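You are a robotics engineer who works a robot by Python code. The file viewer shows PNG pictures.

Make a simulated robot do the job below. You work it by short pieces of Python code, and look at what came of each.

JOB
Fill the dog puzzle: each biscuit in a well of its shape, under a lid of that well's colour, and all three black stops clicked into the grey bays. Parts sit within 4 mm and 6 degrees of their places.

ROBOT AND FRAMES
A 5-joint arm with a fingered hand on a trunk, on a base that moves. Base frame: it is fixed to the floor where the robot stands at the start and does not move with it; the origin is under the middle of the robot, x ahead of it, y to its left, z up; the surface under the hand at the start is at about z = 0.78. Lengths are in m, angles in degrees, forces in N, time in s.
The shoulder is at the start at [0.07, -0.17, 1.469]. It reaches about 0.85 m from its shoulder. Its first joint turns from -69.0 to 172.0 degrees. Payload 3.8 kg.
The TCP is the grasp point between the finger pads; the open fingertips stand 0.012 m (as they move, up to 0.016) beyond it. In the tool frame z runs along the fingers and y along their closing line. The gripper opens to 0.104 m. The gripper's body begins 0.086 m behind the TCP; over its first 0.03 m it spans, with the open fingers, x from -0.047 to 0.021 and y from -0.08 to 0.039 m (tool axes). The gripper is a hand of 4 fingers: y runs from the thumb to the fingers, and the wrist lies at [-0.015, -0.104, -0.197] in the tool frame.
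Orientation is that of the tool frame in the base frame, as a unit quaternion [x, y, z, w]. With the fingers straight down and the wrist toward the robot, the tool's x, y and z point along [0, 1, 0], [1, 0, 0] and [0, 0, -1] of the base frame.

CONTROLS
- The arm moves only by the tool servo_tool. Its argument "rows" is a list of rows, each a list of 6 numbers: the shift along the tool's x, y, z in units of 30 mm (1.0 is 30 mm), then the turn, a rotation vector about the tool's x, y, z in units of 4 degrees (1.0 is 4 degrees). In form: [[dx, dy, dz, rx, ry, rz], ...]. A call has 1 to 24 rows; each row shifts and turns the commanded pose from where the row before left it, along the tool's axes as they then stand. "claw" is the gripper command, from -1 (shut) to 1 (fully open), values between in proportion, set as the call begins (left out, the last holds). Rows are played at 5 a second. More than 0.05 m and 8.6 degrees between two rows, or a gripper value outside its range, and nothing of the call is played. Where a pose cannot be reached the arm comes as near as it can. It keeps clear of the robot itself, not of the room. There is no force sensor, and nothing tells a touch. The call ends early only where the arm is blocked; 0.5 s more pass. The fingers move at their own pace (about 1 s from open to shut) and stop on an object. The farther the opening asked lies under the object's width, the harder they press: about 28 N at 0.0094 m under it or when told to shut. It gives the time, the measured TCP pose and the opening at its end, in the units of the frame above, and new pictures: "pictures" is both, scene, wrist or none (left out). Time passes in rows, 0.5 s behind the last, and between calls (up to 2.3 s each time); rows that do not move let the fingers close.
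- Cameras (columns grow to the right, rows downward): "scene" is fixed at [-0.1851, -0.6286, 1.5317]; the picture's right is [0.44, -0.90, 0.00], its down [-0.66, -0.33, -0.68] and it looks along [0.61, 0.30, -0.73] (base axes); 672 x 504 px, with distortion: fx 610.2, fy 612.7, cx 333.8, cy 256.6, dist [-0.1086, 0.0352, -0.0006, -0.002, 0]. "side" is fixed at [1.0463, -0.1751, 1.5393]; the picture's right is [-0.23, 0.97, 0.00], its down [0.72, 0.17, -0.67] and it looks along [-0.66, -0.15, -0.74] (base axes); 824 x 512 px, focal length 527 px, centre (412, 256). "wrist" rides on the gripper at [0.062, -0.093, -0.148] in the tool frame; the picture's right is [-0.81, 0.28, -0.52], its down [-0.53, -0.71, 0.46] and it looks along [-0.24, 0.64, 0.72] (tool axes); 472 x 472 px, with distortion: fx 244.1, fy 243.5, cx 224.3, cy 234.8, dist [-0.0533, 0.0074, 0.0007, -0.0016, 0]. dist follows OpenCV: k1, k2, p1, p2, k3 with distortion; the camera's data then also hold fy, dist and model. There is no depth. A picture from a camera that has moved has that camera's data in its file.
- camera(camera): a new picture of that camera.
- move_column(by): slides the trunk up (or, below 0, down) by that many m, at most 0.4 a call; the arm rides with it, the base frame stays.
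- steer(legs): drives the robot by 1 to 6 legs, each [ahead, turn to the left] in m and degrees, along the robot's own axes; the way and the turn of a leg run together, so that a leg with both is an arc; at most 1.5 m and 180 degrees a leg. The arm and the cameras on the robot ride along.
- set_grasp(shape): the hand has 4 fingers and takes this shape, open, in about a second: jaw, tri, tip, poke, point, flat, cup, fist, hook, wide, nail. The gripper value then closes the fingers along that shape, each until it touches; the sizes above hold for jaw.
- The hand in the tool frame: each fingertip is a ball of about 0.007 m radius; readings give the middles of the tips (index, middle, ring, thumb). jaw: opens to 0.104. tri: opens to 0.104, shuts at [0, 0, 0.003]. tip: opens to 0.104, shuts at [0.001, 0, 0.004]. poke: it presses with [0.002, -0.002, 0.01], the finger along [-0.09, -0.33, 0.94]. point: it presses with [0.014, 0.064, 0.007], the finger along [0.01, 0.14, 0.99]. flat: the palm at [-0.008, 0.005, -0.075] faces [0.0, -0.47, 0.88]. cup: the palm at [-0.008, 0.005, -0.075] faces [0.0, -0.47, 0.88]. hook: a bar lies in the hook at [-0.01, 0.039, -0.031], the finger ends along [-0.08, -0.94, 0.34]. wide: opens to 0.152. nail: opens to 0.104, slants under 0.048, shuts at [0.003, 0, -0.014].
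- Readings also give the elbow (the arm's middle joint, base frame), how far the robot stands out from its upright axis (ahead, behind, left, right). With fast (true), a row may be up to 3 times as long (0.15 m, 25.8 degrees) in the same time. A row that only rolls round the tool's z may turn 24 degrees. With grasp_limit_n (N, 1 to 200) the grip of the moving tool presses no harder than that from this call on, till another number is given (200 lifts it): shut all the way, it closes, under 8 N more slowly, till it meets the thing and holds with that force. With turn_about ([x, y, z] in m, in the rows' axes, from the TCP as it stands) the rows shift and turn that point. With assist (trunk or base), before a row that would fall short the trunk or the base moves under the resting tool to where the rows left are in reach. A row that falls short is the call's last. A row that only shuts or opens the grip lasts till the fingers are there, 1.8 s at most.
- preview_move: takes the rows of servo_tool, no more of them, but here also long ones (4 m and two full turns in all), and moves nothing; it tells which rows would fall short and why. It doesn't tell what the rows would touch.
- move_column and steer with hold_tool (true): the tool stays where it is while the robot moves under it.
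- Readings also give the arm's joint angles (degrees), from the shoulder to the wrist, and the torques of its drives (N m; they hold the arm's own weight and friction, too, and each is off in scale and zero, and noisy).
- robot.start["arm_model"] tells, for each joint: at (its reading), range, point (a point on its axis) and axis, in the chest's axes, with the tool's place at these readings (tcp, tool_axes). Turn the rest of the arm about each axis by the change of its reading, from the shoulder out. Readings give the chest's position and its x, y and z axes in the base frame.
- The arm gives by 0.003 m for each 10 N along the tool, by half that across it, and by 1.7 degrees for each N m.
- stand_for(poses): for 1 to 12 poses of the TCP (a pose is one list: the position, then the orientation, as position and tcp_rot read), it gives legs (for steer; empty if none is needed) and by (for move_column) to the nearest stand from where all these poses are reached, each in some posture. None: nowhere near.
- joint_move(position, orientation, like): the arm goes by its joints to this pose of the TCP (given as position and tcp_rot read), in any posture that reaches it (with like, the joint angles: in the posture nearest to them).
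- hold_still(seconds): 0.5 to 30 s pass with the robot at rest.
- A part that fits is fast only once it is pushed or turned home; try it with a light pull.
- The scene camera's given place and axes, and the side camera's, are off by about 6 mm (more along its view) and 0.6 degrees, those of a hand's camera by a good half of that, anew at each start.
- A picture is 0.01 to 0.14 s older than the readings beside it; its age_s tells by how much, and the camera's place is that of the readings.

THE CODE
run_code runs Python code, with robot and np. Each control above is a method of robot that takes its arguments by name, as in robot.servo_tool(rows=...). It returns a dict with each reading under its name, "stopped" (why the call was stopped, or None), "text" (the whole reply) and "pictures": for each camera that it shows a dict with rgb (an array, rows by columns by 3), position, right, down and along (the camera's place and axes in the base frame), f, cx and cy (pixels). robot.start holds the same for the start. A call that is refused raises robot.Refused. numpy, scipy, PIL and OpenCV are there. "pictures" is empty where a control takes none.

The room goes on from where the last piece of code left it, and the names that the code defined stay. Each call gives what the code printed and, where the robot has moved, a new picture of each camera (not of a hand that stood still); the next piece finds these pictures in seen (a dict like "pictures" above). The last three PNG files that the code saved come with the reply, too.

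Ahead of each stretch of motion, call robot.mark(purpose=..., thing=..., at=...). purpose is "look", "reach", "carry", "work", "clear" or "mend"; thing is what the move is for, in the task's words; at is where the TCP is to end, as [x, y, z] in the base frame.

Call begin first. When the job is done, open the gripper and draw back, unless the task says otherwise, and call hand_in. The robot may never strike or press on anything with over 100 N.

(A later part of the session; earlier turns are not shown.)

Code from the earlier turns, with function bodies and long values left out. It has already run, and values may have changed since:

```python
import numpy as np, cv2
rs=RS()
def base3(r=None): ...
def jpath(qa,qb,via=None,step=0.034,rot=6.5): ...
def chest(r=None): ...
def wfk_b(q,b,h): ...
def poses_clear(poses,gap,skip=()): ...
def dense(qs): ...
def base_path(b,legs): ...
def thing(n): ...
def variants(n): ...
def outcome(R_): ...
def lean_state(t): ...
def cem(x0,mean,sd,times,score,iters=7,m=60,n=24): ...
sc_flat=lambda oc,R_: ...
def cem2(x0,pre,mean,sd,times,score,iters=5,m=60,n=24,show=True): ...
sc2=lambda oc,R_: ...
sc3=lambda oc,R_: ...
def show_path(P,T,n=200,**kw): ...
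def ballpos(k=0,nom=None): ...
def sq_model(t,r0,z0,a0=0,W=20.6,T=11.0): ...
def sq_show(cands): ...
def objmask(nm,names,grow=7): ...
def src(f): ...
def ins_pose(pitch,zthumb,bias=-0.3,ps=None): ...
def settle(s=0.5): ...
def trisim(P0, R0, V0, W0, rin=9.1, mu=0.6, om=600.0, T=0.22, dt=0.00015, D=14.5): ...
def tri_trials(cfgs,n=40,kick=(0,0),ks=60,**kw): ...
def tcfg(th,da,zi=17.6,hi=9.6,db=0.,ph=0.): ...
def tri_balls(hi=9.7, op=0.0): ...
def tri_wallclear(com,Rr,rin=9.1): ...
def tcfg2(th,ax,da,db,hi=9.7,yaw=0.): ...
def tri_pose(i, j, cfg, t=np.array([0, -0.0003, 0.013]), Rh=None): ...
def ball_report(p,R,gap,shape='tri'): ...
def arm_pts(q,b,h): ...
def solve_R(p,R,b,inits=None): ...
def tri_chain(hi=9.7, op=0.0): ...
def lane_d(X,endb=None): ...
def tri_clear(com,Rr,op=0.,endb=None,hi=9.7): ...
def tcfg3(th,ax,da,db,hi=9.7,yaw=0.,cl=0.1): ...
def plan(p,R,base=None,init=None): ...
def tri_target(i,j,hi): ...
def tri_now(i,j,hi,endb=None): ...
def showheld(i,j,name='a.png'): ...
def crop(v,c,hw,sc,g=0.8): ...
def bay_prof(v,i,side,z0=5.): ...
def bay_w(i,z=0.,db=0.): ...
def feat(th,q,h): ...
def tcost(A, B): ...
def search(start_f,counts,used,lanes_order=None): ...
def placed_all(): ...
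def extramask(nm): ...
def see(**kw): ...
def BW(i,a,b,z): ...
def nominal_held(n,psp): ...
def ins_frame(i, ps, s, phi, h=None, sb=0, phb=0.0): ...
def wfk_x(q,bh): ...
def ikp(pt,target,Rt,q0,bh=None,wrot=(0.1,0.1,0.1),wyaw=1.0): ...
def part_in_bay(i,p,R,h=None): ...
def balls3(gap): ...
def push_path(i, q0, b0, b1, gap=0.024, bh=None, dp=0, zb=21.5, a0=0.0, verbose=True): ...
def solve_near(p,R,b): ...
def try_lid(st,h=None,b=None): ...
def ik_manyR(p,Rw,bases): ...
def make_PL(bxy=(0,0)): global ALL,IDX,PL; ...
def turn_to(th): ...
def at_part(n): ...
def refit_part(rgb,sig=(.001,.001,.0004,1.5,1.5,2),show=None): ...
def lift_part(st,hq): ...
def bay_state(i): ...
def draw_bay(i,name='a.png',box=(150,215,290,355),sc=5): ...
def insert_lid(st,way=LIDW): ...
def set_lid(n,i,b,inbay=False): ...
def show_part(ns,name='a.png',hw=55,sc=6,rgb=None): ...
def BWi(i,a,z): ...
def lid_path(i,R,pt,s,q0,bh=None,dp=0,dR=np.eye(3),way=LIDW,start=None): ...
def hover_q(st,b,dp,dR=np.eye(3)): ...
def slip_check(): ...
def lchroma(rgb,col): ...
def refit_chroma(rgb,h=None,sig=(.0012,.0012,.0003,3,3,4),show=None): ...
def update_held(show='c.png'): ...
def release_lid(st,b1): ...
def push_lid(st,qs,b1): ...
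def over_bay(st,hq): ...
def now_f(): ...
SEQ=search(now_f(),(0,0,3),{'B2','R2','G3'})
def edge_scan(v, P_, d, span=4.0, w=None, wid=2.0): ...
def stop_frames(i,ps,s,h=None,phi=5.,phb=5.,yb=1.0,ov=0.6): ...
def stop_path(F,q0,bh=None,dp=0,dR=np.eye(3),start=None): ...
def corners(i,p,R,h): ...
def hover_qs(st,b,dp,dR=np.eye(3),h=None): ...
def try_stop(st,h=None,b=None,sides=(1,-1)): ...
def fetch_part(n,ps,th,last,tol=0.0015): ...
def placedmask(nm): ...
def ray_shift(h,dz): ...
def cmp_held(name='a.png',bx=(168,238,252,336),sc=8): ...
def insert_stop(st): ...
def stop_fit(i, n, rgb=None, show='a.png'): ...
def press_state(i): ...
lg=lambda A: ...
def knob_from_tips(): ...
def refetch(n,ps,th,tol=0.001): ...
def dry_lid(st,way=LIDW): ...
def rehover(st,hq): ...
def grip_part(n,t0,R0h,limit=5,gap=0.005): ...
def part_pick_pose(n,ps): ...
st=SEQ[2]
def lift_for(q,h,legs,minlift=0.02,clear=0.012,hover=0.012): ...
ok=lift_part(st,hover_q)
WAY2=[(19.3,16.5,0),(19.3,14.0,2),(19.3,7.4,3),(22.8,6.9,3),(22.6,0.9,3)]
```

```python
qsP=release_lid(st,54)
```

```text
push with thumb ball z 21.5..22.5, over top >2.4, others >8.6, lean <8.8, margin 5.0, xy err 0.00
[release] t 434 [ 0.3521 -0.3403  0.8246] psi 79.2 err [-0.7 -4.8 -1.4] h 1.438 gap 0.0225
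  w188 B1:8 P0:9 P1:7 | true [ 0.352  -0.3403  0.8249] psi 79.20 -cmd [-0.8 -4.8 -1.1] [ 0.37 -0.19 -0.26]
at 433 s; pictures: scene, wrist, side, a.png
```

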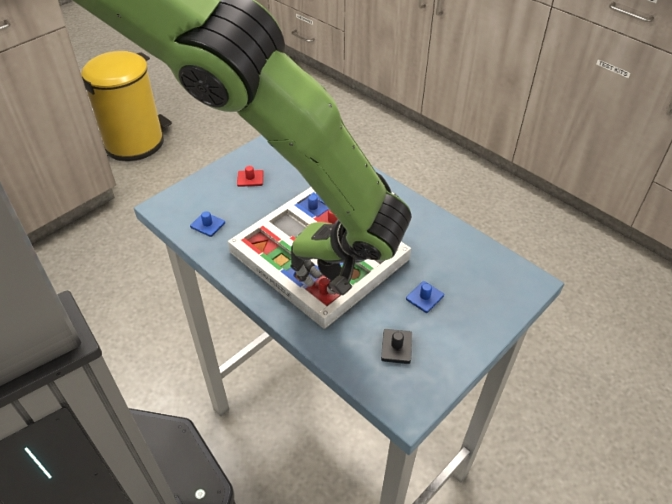

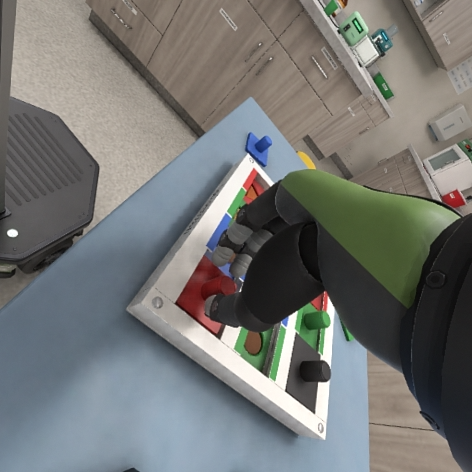

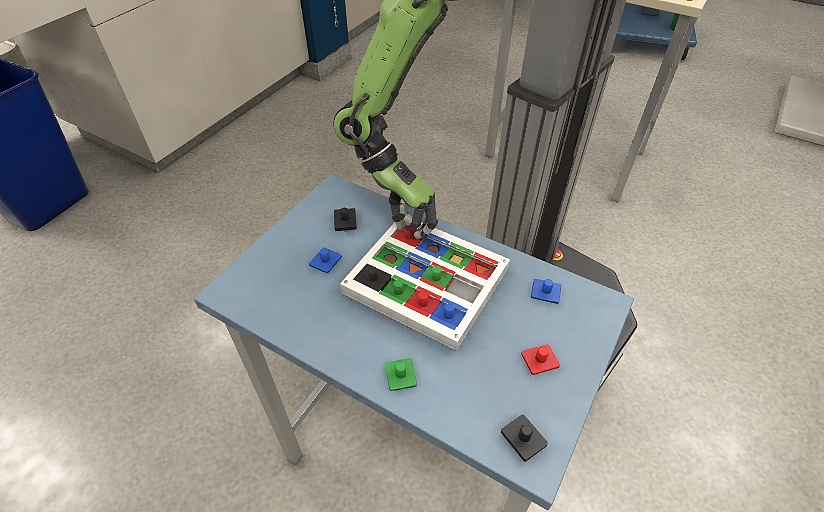

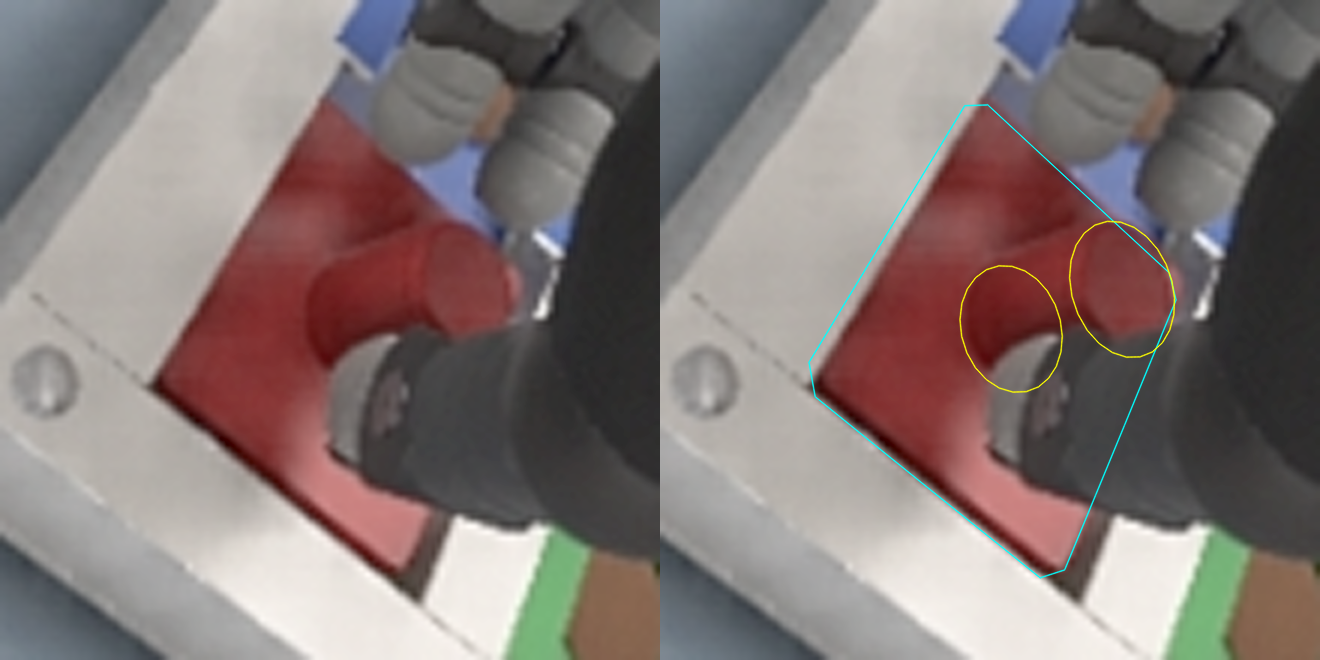

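```python
push_lid(st,qsP,54)
```

```text
[push] t 436 [ 0.3686 -0.2881  0.825 ] psi 79.6 err [-1.4 -5.5 -0.3] h 1.438 gap 0.0234
  w189 B1:5 P0:9 P1:8 | true [ 0.3686 -0.2891  0.824 ] psi 79.62 -cmd [-1.4 -6.5 -1.3] [-0.01 -0.51 -0.02]
[[0.0087, 0.0189, 0.0033], [-0.0097, 0.0193, 0.004], [-0.0254, -0.0069, -0.055], [0.0004, -0.02, 0.0034]] [-11.85, 3.98, 0.79, -1.04, 0.05, 0.56, 0.09]
at 436 s; pictures: scene, wrist, side, a.png
```

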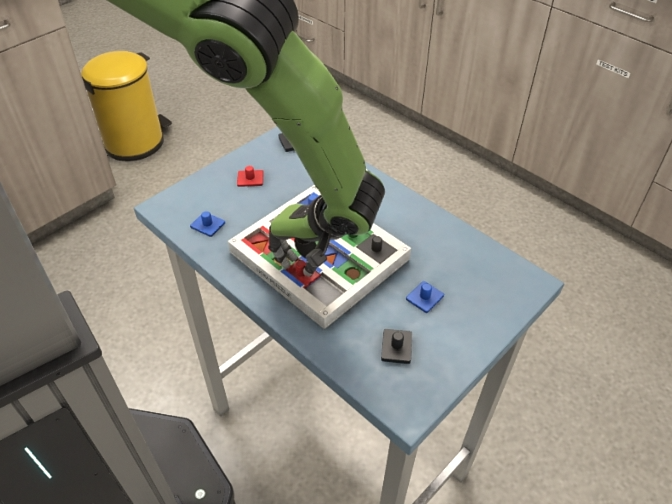

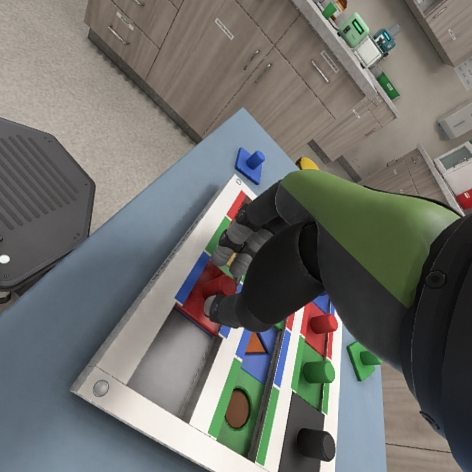

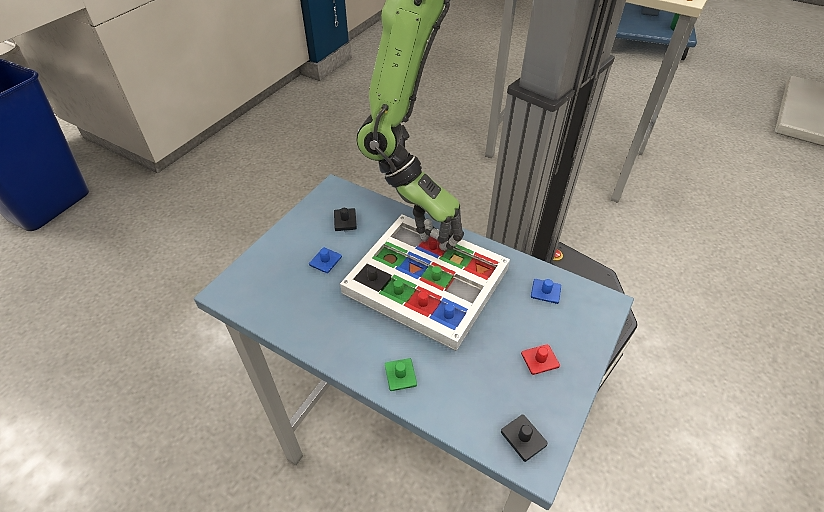

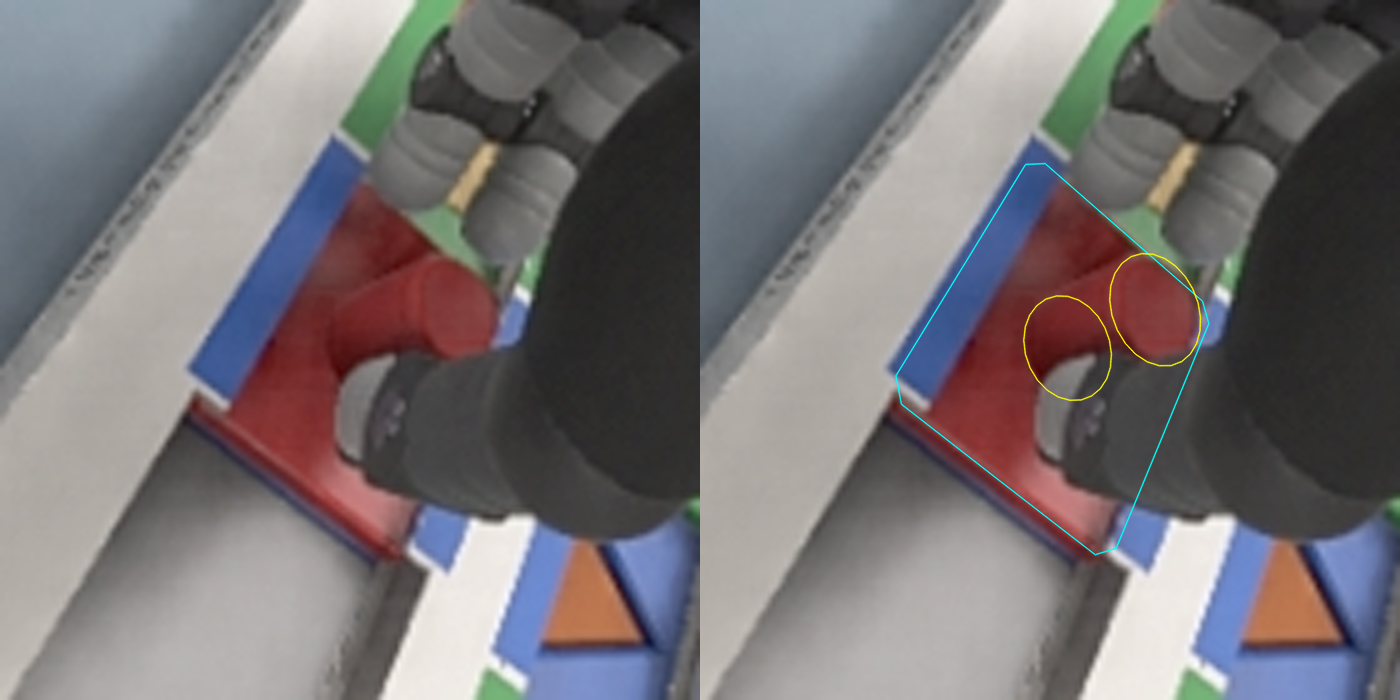

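```python
st=SEQ[3]; print(st); rs.dp0=np.array([-0.0012,-0.0058,-0.0005]); try_lid(st,None,base3())
t0,R0h=fetch_part(st['n'],st['psp'],st['thp'],thing('R3'),tol=0.001)
```

```text
{'n': 'B1', 'lane': 1, 'thp': np.float64(62.5), 'psp': np.float64(74.50102614220924), 'th': np.float64(62.5), 'ps': np.int64(60), 's': 1}
side 1 h 1.429 margin 5.7 [[-0.3, 10.1, -0.0], [-0.0, 8.1, -0.0], [0.1, 7.7, 0.0], [0.2, 6.4, 0.0]]
push with index ball z 21.5..22.2, over top >2.5, others >5.9, lean <6.3, margin 8.8, xy err 0.00
side -1 h 1.520 margin 24.7 [[-0.0, -7.0, 0.0], [-0.0, -8.3, -0.0], [-0.0, -8.1, -0.0], [-0.1, -9.0, -0.0]]
push with index ball z 21.5..21.6, over top >3.5, others >4.4, lean <10.7, margin 14.3, xy err 0.00
B1 clearance [(39.8, 'P'), (94.5, 'R1')]
[col] t 437 [ 0.3679 -0.289   0.854 ] psi 79.7 err [-2.1 -6.4 -1.3] h 1.468 gap 0.0234
[swing] t 439 [ 0.4113 -0.0778  0.8789] psi 74.8 err [-0.9 -6.  -0.8] h 1.468 gap 0.0307
  w190 K1:6 B1:7 P0:7 P1:6 | true [ 0.4121 -0.0784  0.8788] psi 74.75 -cmd [-0.2 -6.5 -0.9] [ 0.48 -0.21  0.25]
part check (array([ 0.01,  0.26, -0.  ]), array([0.12, 0.11, 0.  ]), 1)
correction mm [-1.04  0.75] deg -0.25
[centre] t 440 [ 0.4112 -0.0773  0.8811] psi 74.3 err [ 0.  -6.2  0.2] h 1.468 gap 0.0307
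[col] t 441 [ 0.4106 -0.0767  0.8068] psi 74.1 err [-0.6 -5.6 -1.1] h 1.395 gap 0.0307
  w191 B1:8 P0:7 | true [ 0.4116 -0.0776  0.8075] psi 74.11 -cmd [ 0.4 -6.6 -0.4] [ 0.95 -0.88 -0.15]
part in tool [ 0.8  1.4 25.6] 0.0307
at 442 s; pictures: scene, wrist, side, a.png
```

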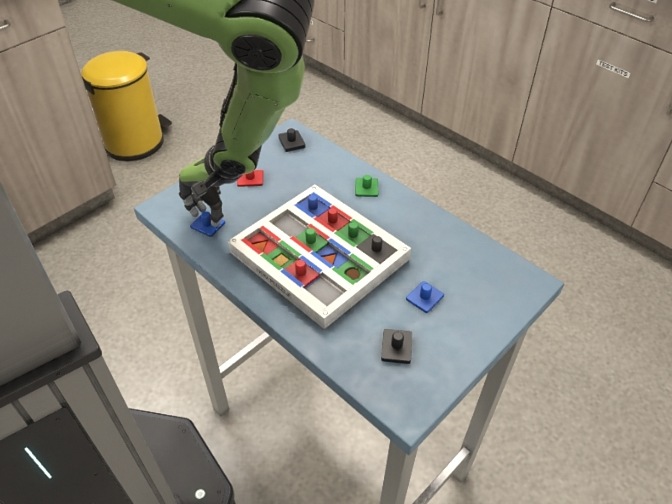

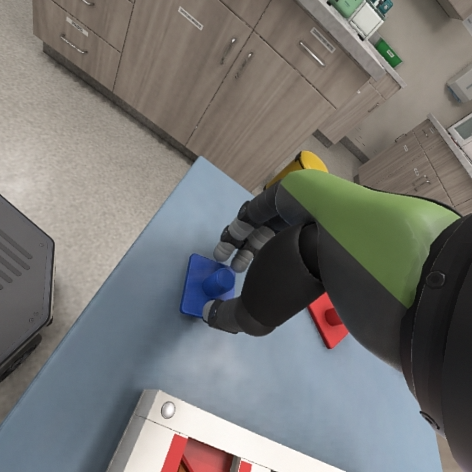

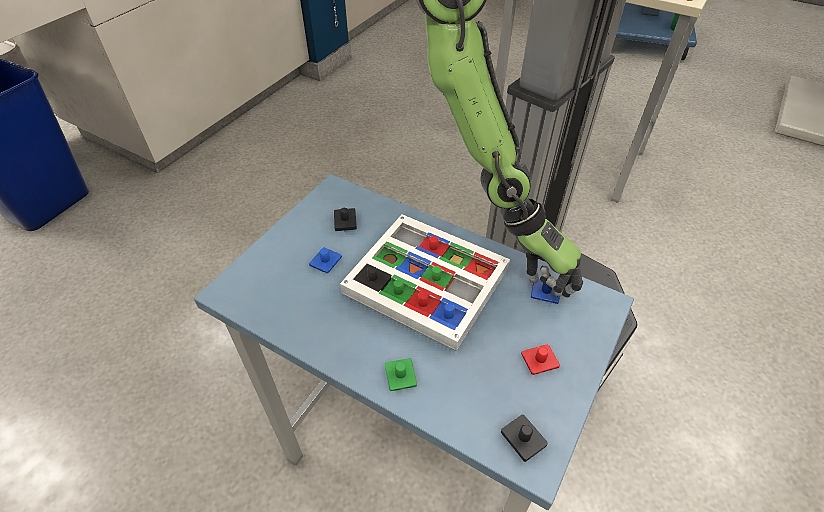

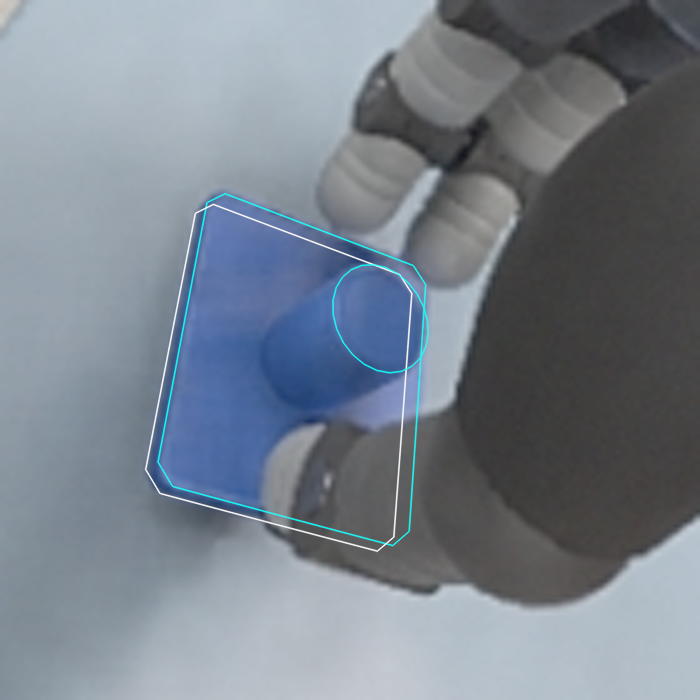

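```python
good=grip_part(st['n'],t0,R0h)
if good:
    ok=lift_part(st,hover_q); print(ok,rs.r['fingertips'],rs.r['finger_gap']); refit_chroma(rs.rgb_l,show='c.png')
```

```text
[grip] t 443 [ 0.411  -0.0768  0.8065] psi 74.1 err [-0.2 -5.7 -1.4] h 1.395 gap 0.0096
[0.008, 0.0133, 0.0042] [-0.0089, 0.013, 0.0039] [-0.0002, -0.0124, 0.003]
knob from tips [-0.2  1.8 14.2]
held lid t mm [-0.9   1.89 25.61] change [-0.96  0.43  0.05] [-0.24  0.2   0.96] sd [0.24 0.25 0.29] [0.43 0.43 0.31] rms 8.5
fingers have travel to spare: True
lift 0.055 to 1.450 clear (np.float64(0.014351589225186924), 'P')
[col] t 444 [ 0.4085 -0.0776  0.8623] psi 74.3 err [-2.7 -6.5 -0.6] h 1.450 gap 0.0093
held lid t mm [ 0.58  1.22 25.47] change [ 1.66 -0.58 -0.14] [ 0.28 -0.56 -0.84] sd [0.27 0.23 0.33] [0.45 0.57 0.2 ] rms 8.1
True [[0.0087, 0.0132, 0.0037], [-0.0089, 0.013, 0.0039], [-0.0248, -0.0045, -0.0641], [-0.0002, -0.0124, 0.003]] 0.0093
held lid t mm [ 0.52  1.18 25.42] change [ 0.05  0.64 -0.08] [ 1.81 -0.27  0.34] sd [0.23 0.21 0.25] [0.4  0.43 0.17] rms 8.1
at 444 s; pictures: scene, wrist, side, a.png, b.png, c.png
```

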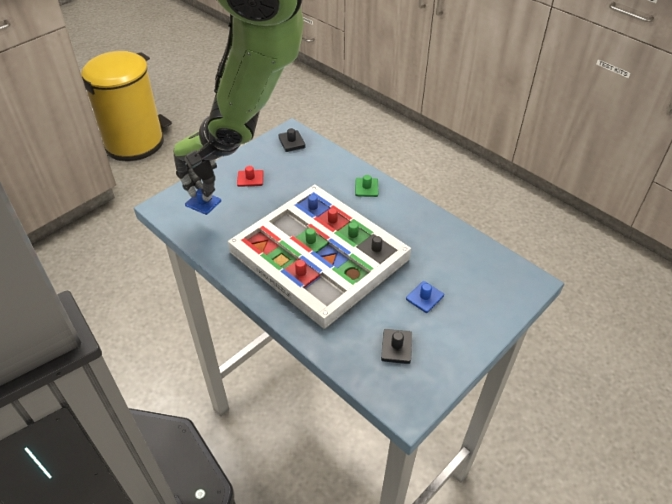

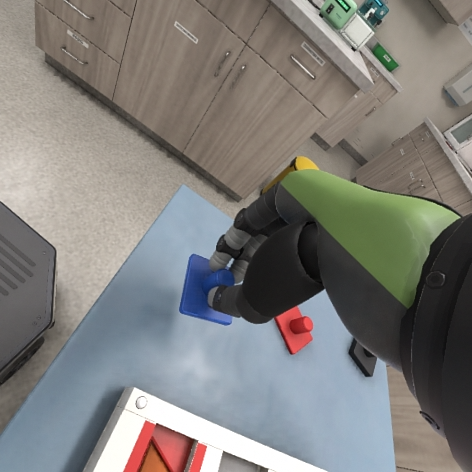

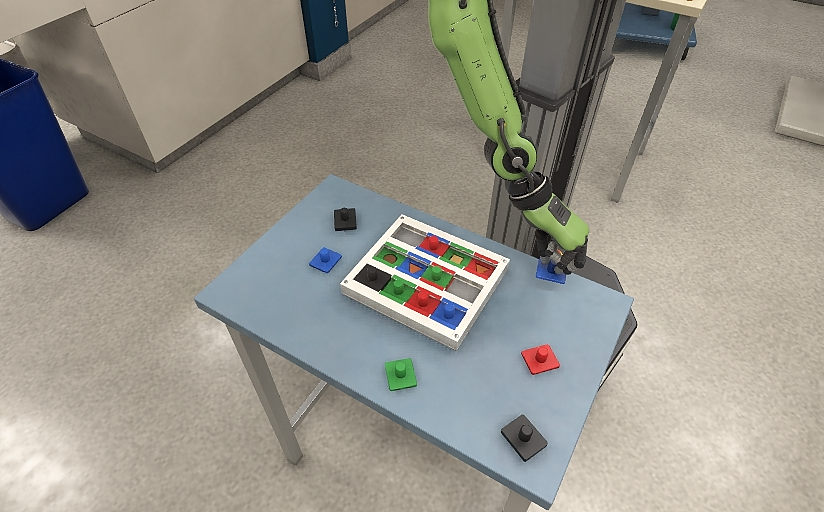

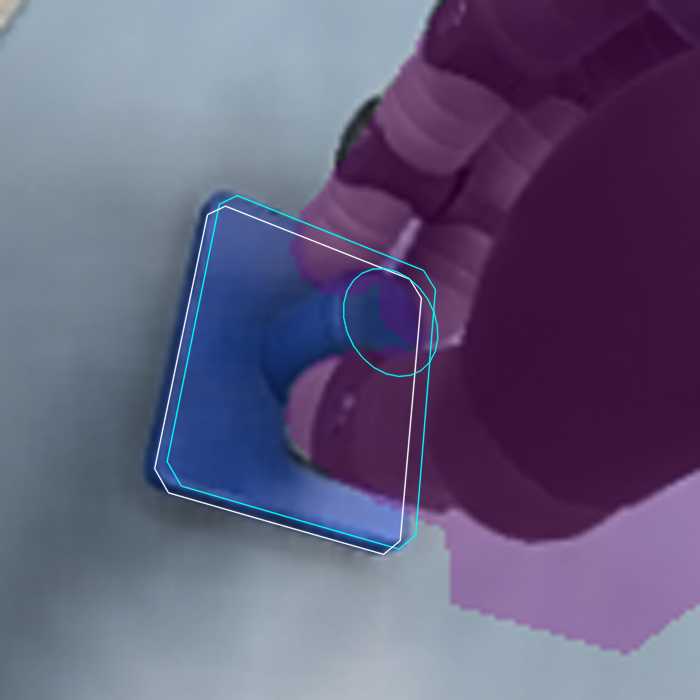

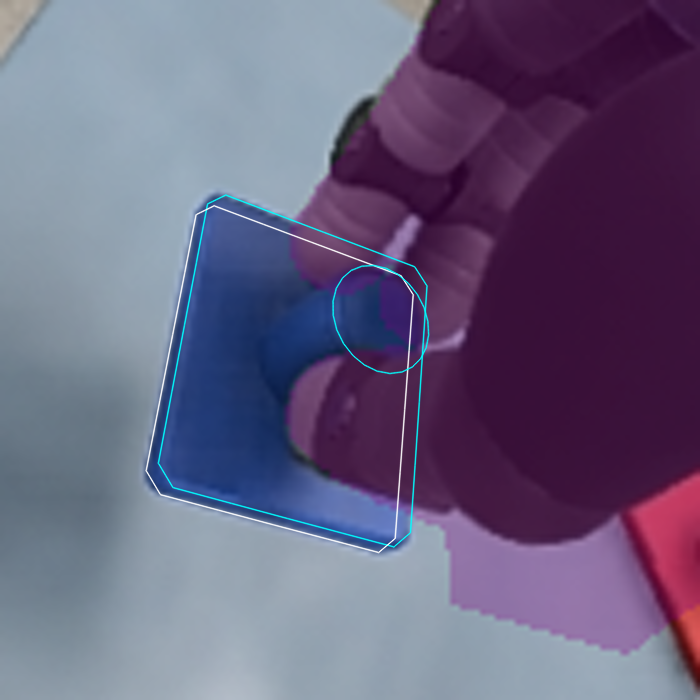

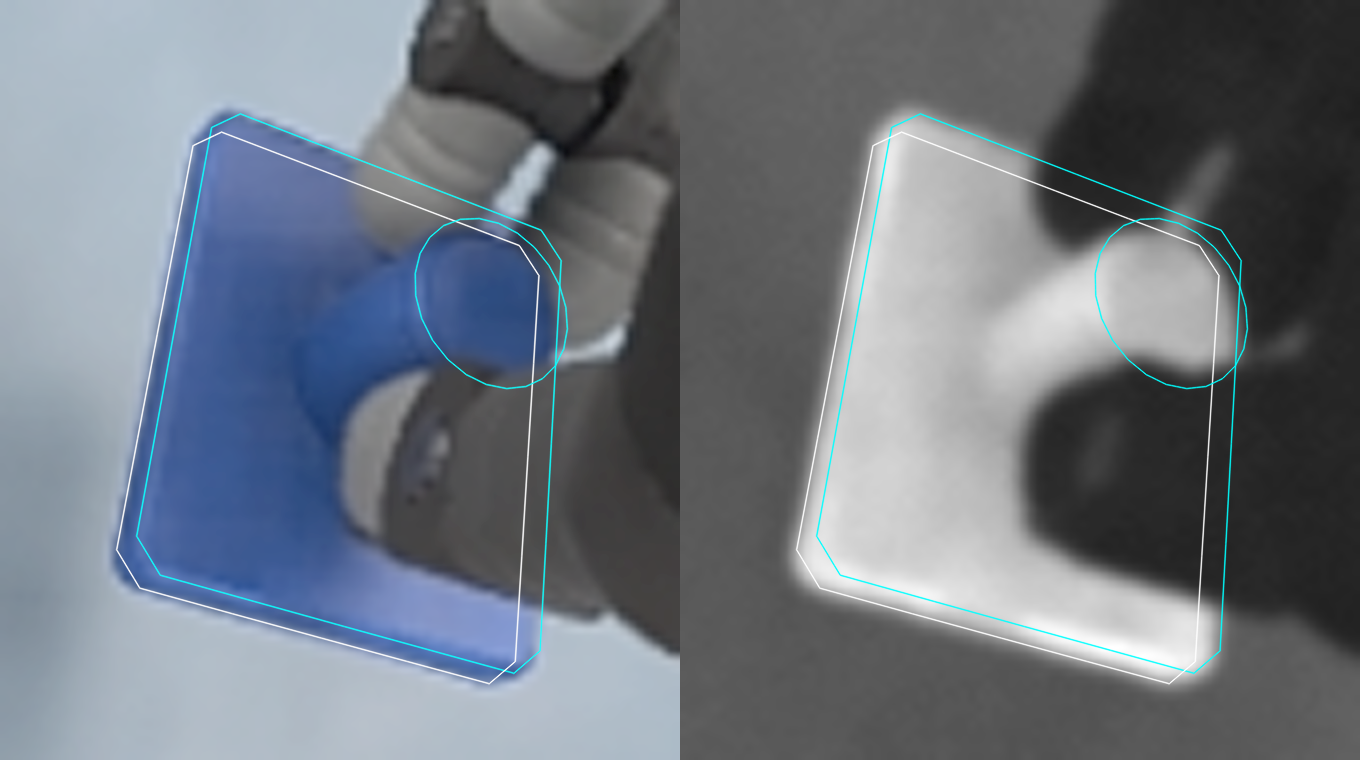

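```python
over_bay(st,hover_q); dry_lid(st,WAY2); print(rs.r['fingertips'],rs.r['finger_gap'])
```

```text
[swing] t 446 [ 0.4612 -0.2206  0.8606] psi 59.8 err [-0.9 -5.6 -1.1] h 1.450 gap 0.0093
  w192 G2:7 R1:7 P0:7 P1:8 P2:6 | true [ 0.4607 -0.2214  0.8619] psi 59.73 -cmd [-1.4 -6.4  0.2] [ 0.16 -0.03 -0.07]
off [-0.2 -0.6  0.7] trunk off nominal 0.2
[col] t 447 [ 0.4614 -0.2205  0.8443] psi 59.9 err [-0.7 -5.5 -0.4] h 1.433 gap 0.0093
  w193 R1:9 P0:7 P1:8 P2:6 | true [ 0.4616 -0.2212  0.8443] psi 59.80 -cmd [-0.5 -6.1 -0.4] [ 0.11  0.09 -0.01]
held lid t mm [ 0.51  1.21 25.48] change [ 0.03  0.65 -0.02] [ 1.78 -0.26  0.33] sd [0.22 0.21 0.14] [0.4  0.43 0.17] rms 8.1
held lid t mm [ 0.94  0.7  25.36] change [ 0.41 -1.28 -0.06] [-2.06  0.03 -0.32] sd [0.2  0.18 0.14] [0.23 0.24 0.1 ] rms 7.1
moved in grip [ 0.43 -0.51 -0.12] [-2.06  0.03 -0.32]
part in bay (across, along, up) [-1.94  0.33 20.16] rot [1.77 9.83 0.13]
0 [[-1.9, 0.3, 20.2], [1.8, 9.8, 0.1]] [[19.5, 27.7, 17.3], [19.4, -26.8, 15.6], [-23.3, 27.5, 24.7], [-23.3, -27.0, 23.0]]
1 [[-2.2, 0.7, 18.7], [-0.3, 9.2, -0.0]] [[19.3, 27.9, 15.1], [19.3, -26.6, 15.3], [-23.6, 27.9, 22.0], [-23.6, -26.6, 22.2]]
2 [[-2.3, 0.8, 17.3], [-0.2, 8.9, -0.0]] [[19.1, 28.1, 13.9], [19.1, -26.4, 14.1], [-23.7, 28.1, 20.6], [-23.7, -26.4, 20.8]]
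4 [[-2.4, 0.8, 12.6], [0.0, 8.0, 0.0]] [[19.1, 28.1, 9.6], [19.1, -26.4, 9.6], [-23.9, 28.1, 15.6], [-23.9, -26.4, 15.6]]
7 [[-0.1, 0.8, 9.8], [0.2, 7.2, 0.0]] [[21.5, 28.1, 7.1], [21.5, -26.4, 7.0], [-21.6, 28.1, 12.6], [-21.6, -26.5, 12.4]]
11 [[0.8, 0.8, 3.1], [0.5, 5.8, 0.0]] [[22.4, 28.1, 1.1], [22.4, -26.4, 0.6], [-20.7, 28.1, 5.5], [-20.7, -26.5, 5.1]]
margin 5.4
best trunk 1.430 now 1.433
[[0.0087, 0.0132, 0.0037], [-0.0089, 0.013, 0.0039], [-0.0248, -0.0045, -0.0641], [-0.0002, -0.0124, 0.003]] 0.0093
at 448 s; pictures: scene, wrist, side, c.png, a.png
```

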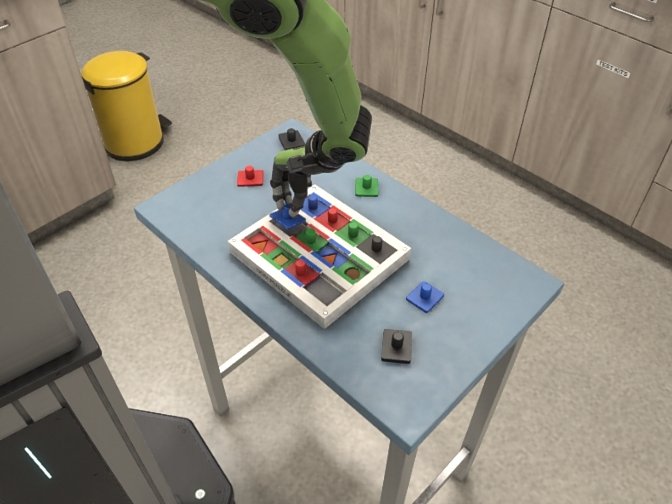

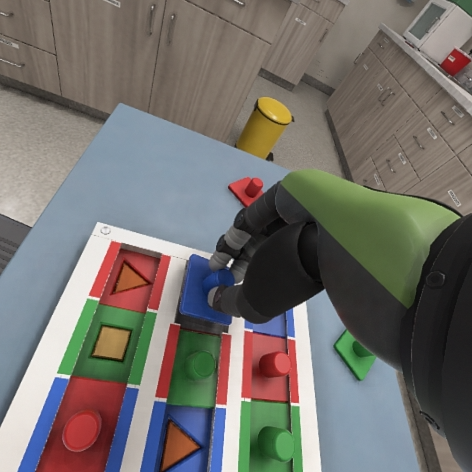

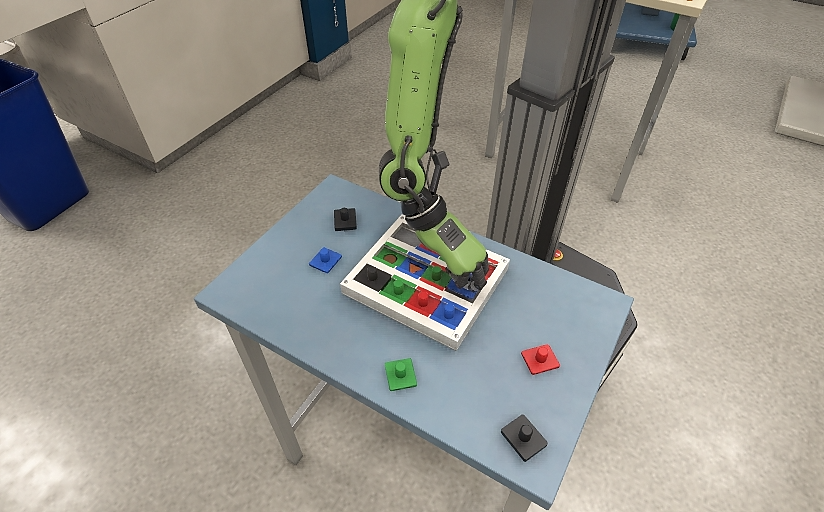

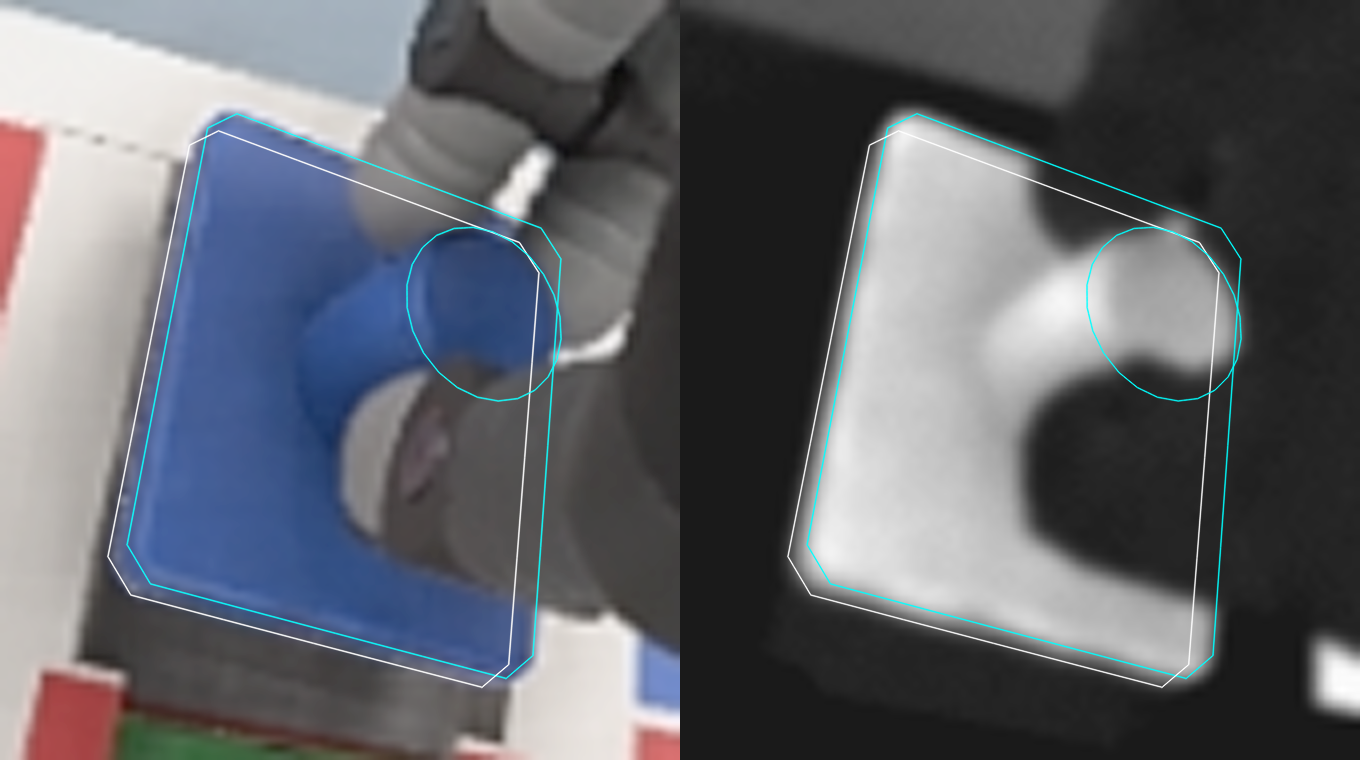

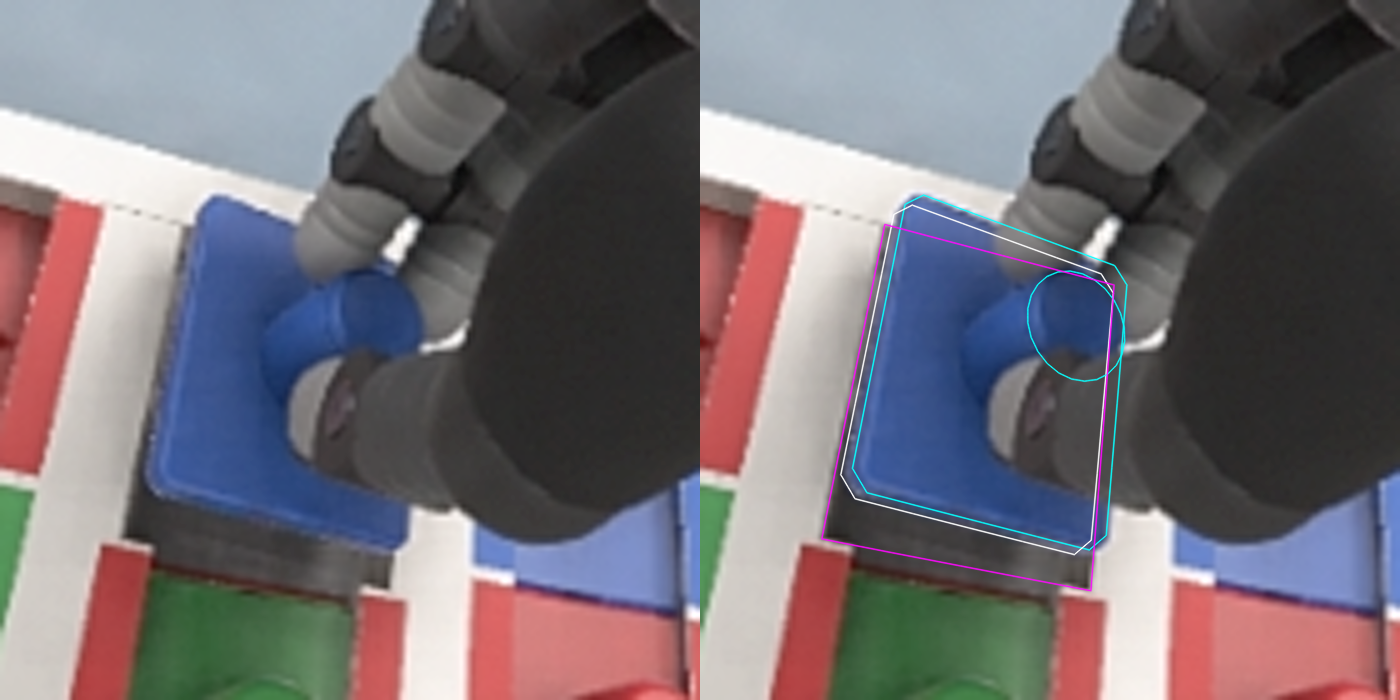

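```python
def keep_ref():
    h=rs.held; h['t'],h['R']=h['ref'][0].copy(),h['ref'][1].copy()
keep_ref(); bay_state(st['lane']); insert_lid(st)
```

```text
part in bay (across, along, up) [-1.44  0.74 19.95] rot [-0.27 10.25 -0.02]
[[-2.3, 0.8, 10.5], [-0.1, 8.4, -0.0]] [[1.1, 0.8, 9.9], [0.0, 7.9, 0.0]] [[0.9, 0.8, 3.4], [0.2, 6.7, 0.0]] margin 6.5
[insert] t 450 [ 0.4622 -0.221   0.8269] psi 59.3 err [-0.6 -5.6 -1.5] h 1.433 gap 0.0093
  w194 R1:9 P0:7 P1:8 P2:6 | true [ 0.4616 -0.2219  0.8284] psi 59.27 -cmd [-1.2 -6.5 -0. ] [ 0.06 -0.32 -0.46]
part in bay (across, along, up) [0.46 0.33 3.74] rot [ 0.32  6.26 -0.43]
[[0.0087, 0.0132, 0.0037], [-0.0081, 0.0112, 0.0036], [-0.0248, -0.0045, -0.0641], [-0.0002, -0.0124, 0.003]] [-8.44, 5.12, 0.55, -0.22, 0.08, 0.37, -0.01]
at 450 s; pictures: scene, wrist, side, a.png
```

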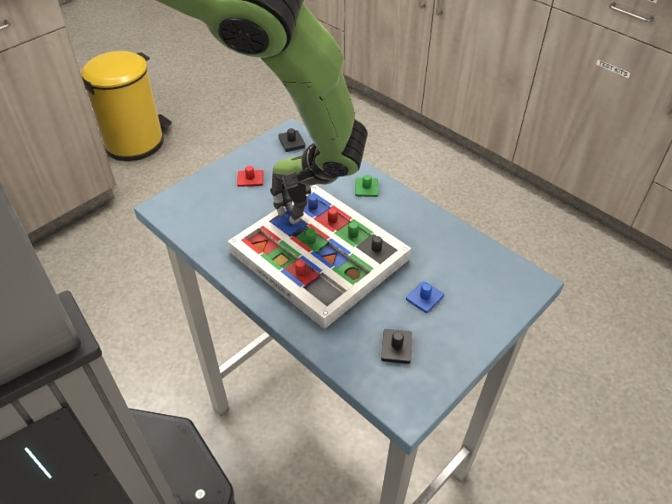

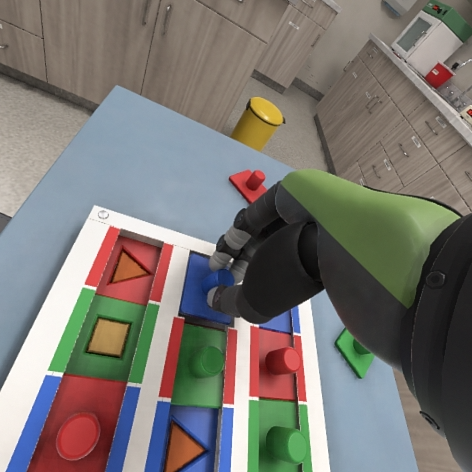

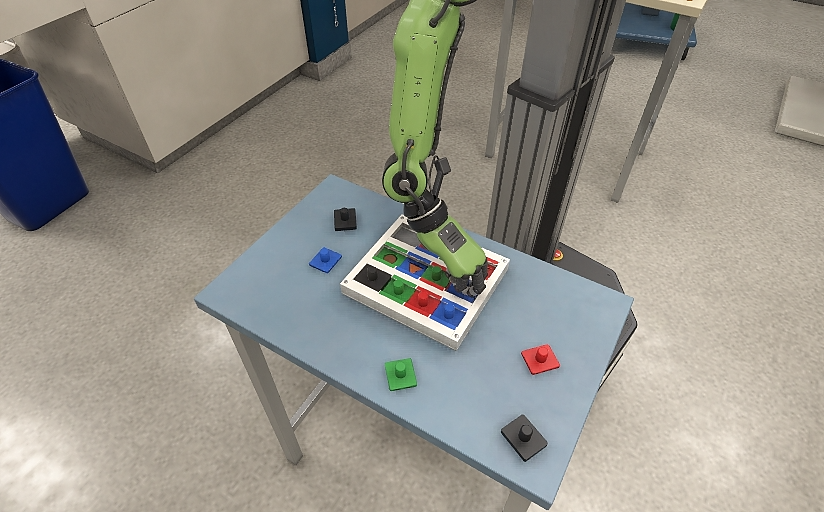

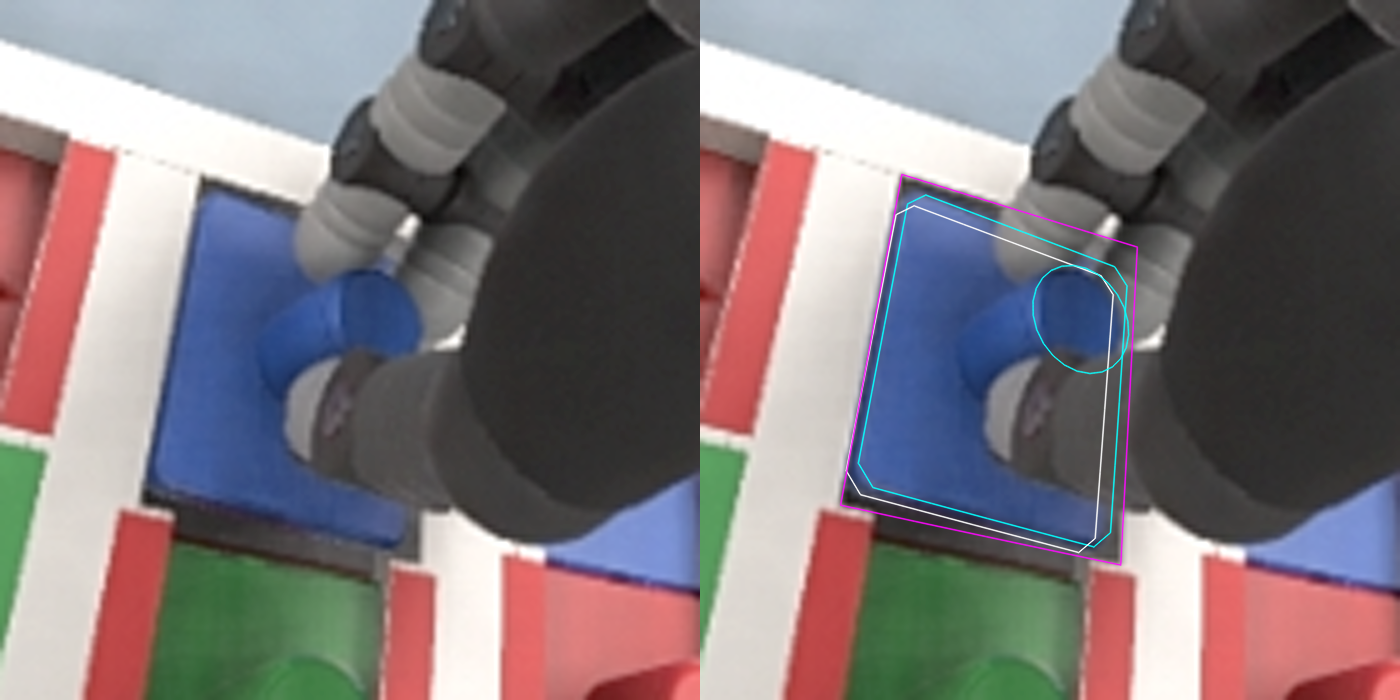

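```python
qsP=release_lid(st,53.6)
```

```text
push with index ball z 21.5..22.1, over top >2.5, others >5.8, lean <6.2, margin 9.5, xy err 0.00
[release] t 452 [ 0.4643 -0.2253  0.8234] psi 59.9 err [ 0.8 -6.6 -1.4] h 1.433 gap 0.0226
  w195 R1:8 P0:7 P1:8 P2:7 | true [ 0.4629 -0.225   0.8238] psi 59.89 -cmd [-0.6 -6.3 -1. ] [ 0.1  -0.02 -0.14]
at 452 s; pictures: scene, wrist, side, a.png
```

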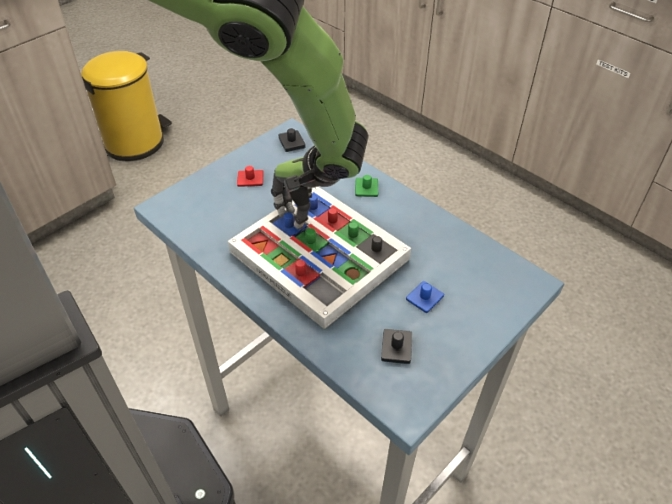

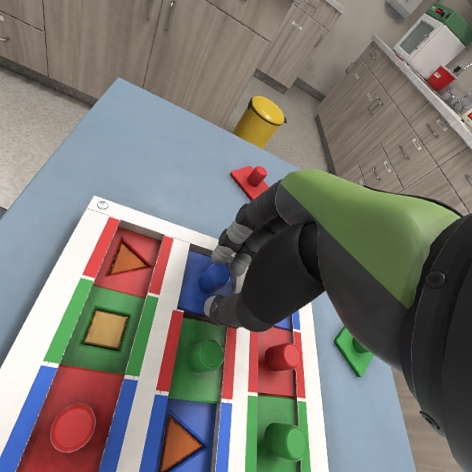

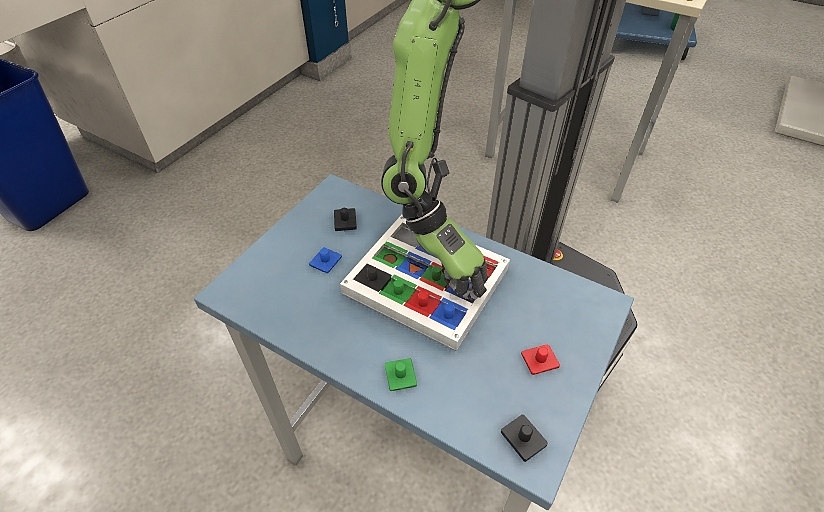

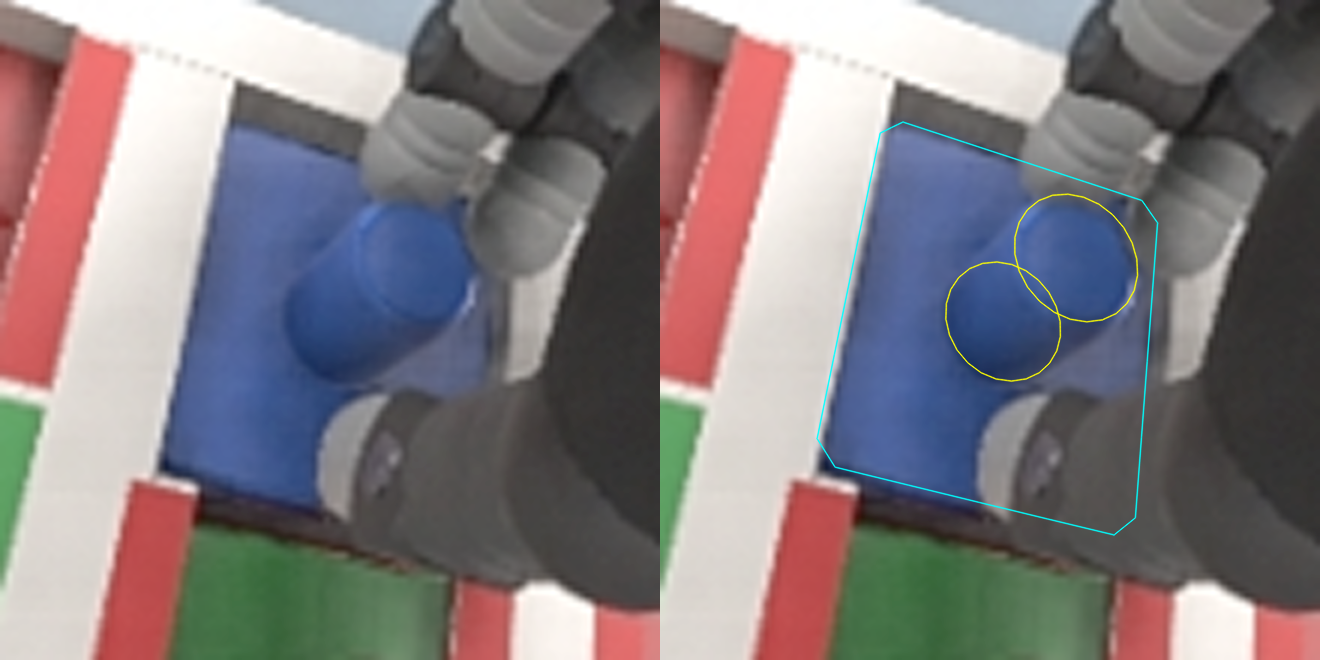

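```python
push_lid(st,qsP,53.6)
```

```text
[push] t 454 [ 0.4455 -0.2768  0.8245] psi 61.3 err [-1.4 -5.9 -0.1] h 1.433 gap 0.0226
  w196 R1:6 P0:7 P1:7 | true [ 0.4461 -0.277   0.8241] psi 61.24 -cmd [-0.9 -6.1 -0.4] [0.35 0.01 0.05]
[[0.0095, 0.0194, 0.0034], [-0.0079, 0.0188, 0.004], [-0.0249, -0.0079, -0.056], [-0.0003, -0.0205, 0.003]] [-10.78, 5.44, 0.49, -1.23, 0.08, 0.57, 0.01]
at 455 s; pictures: scene, wrist, side, a.png
```

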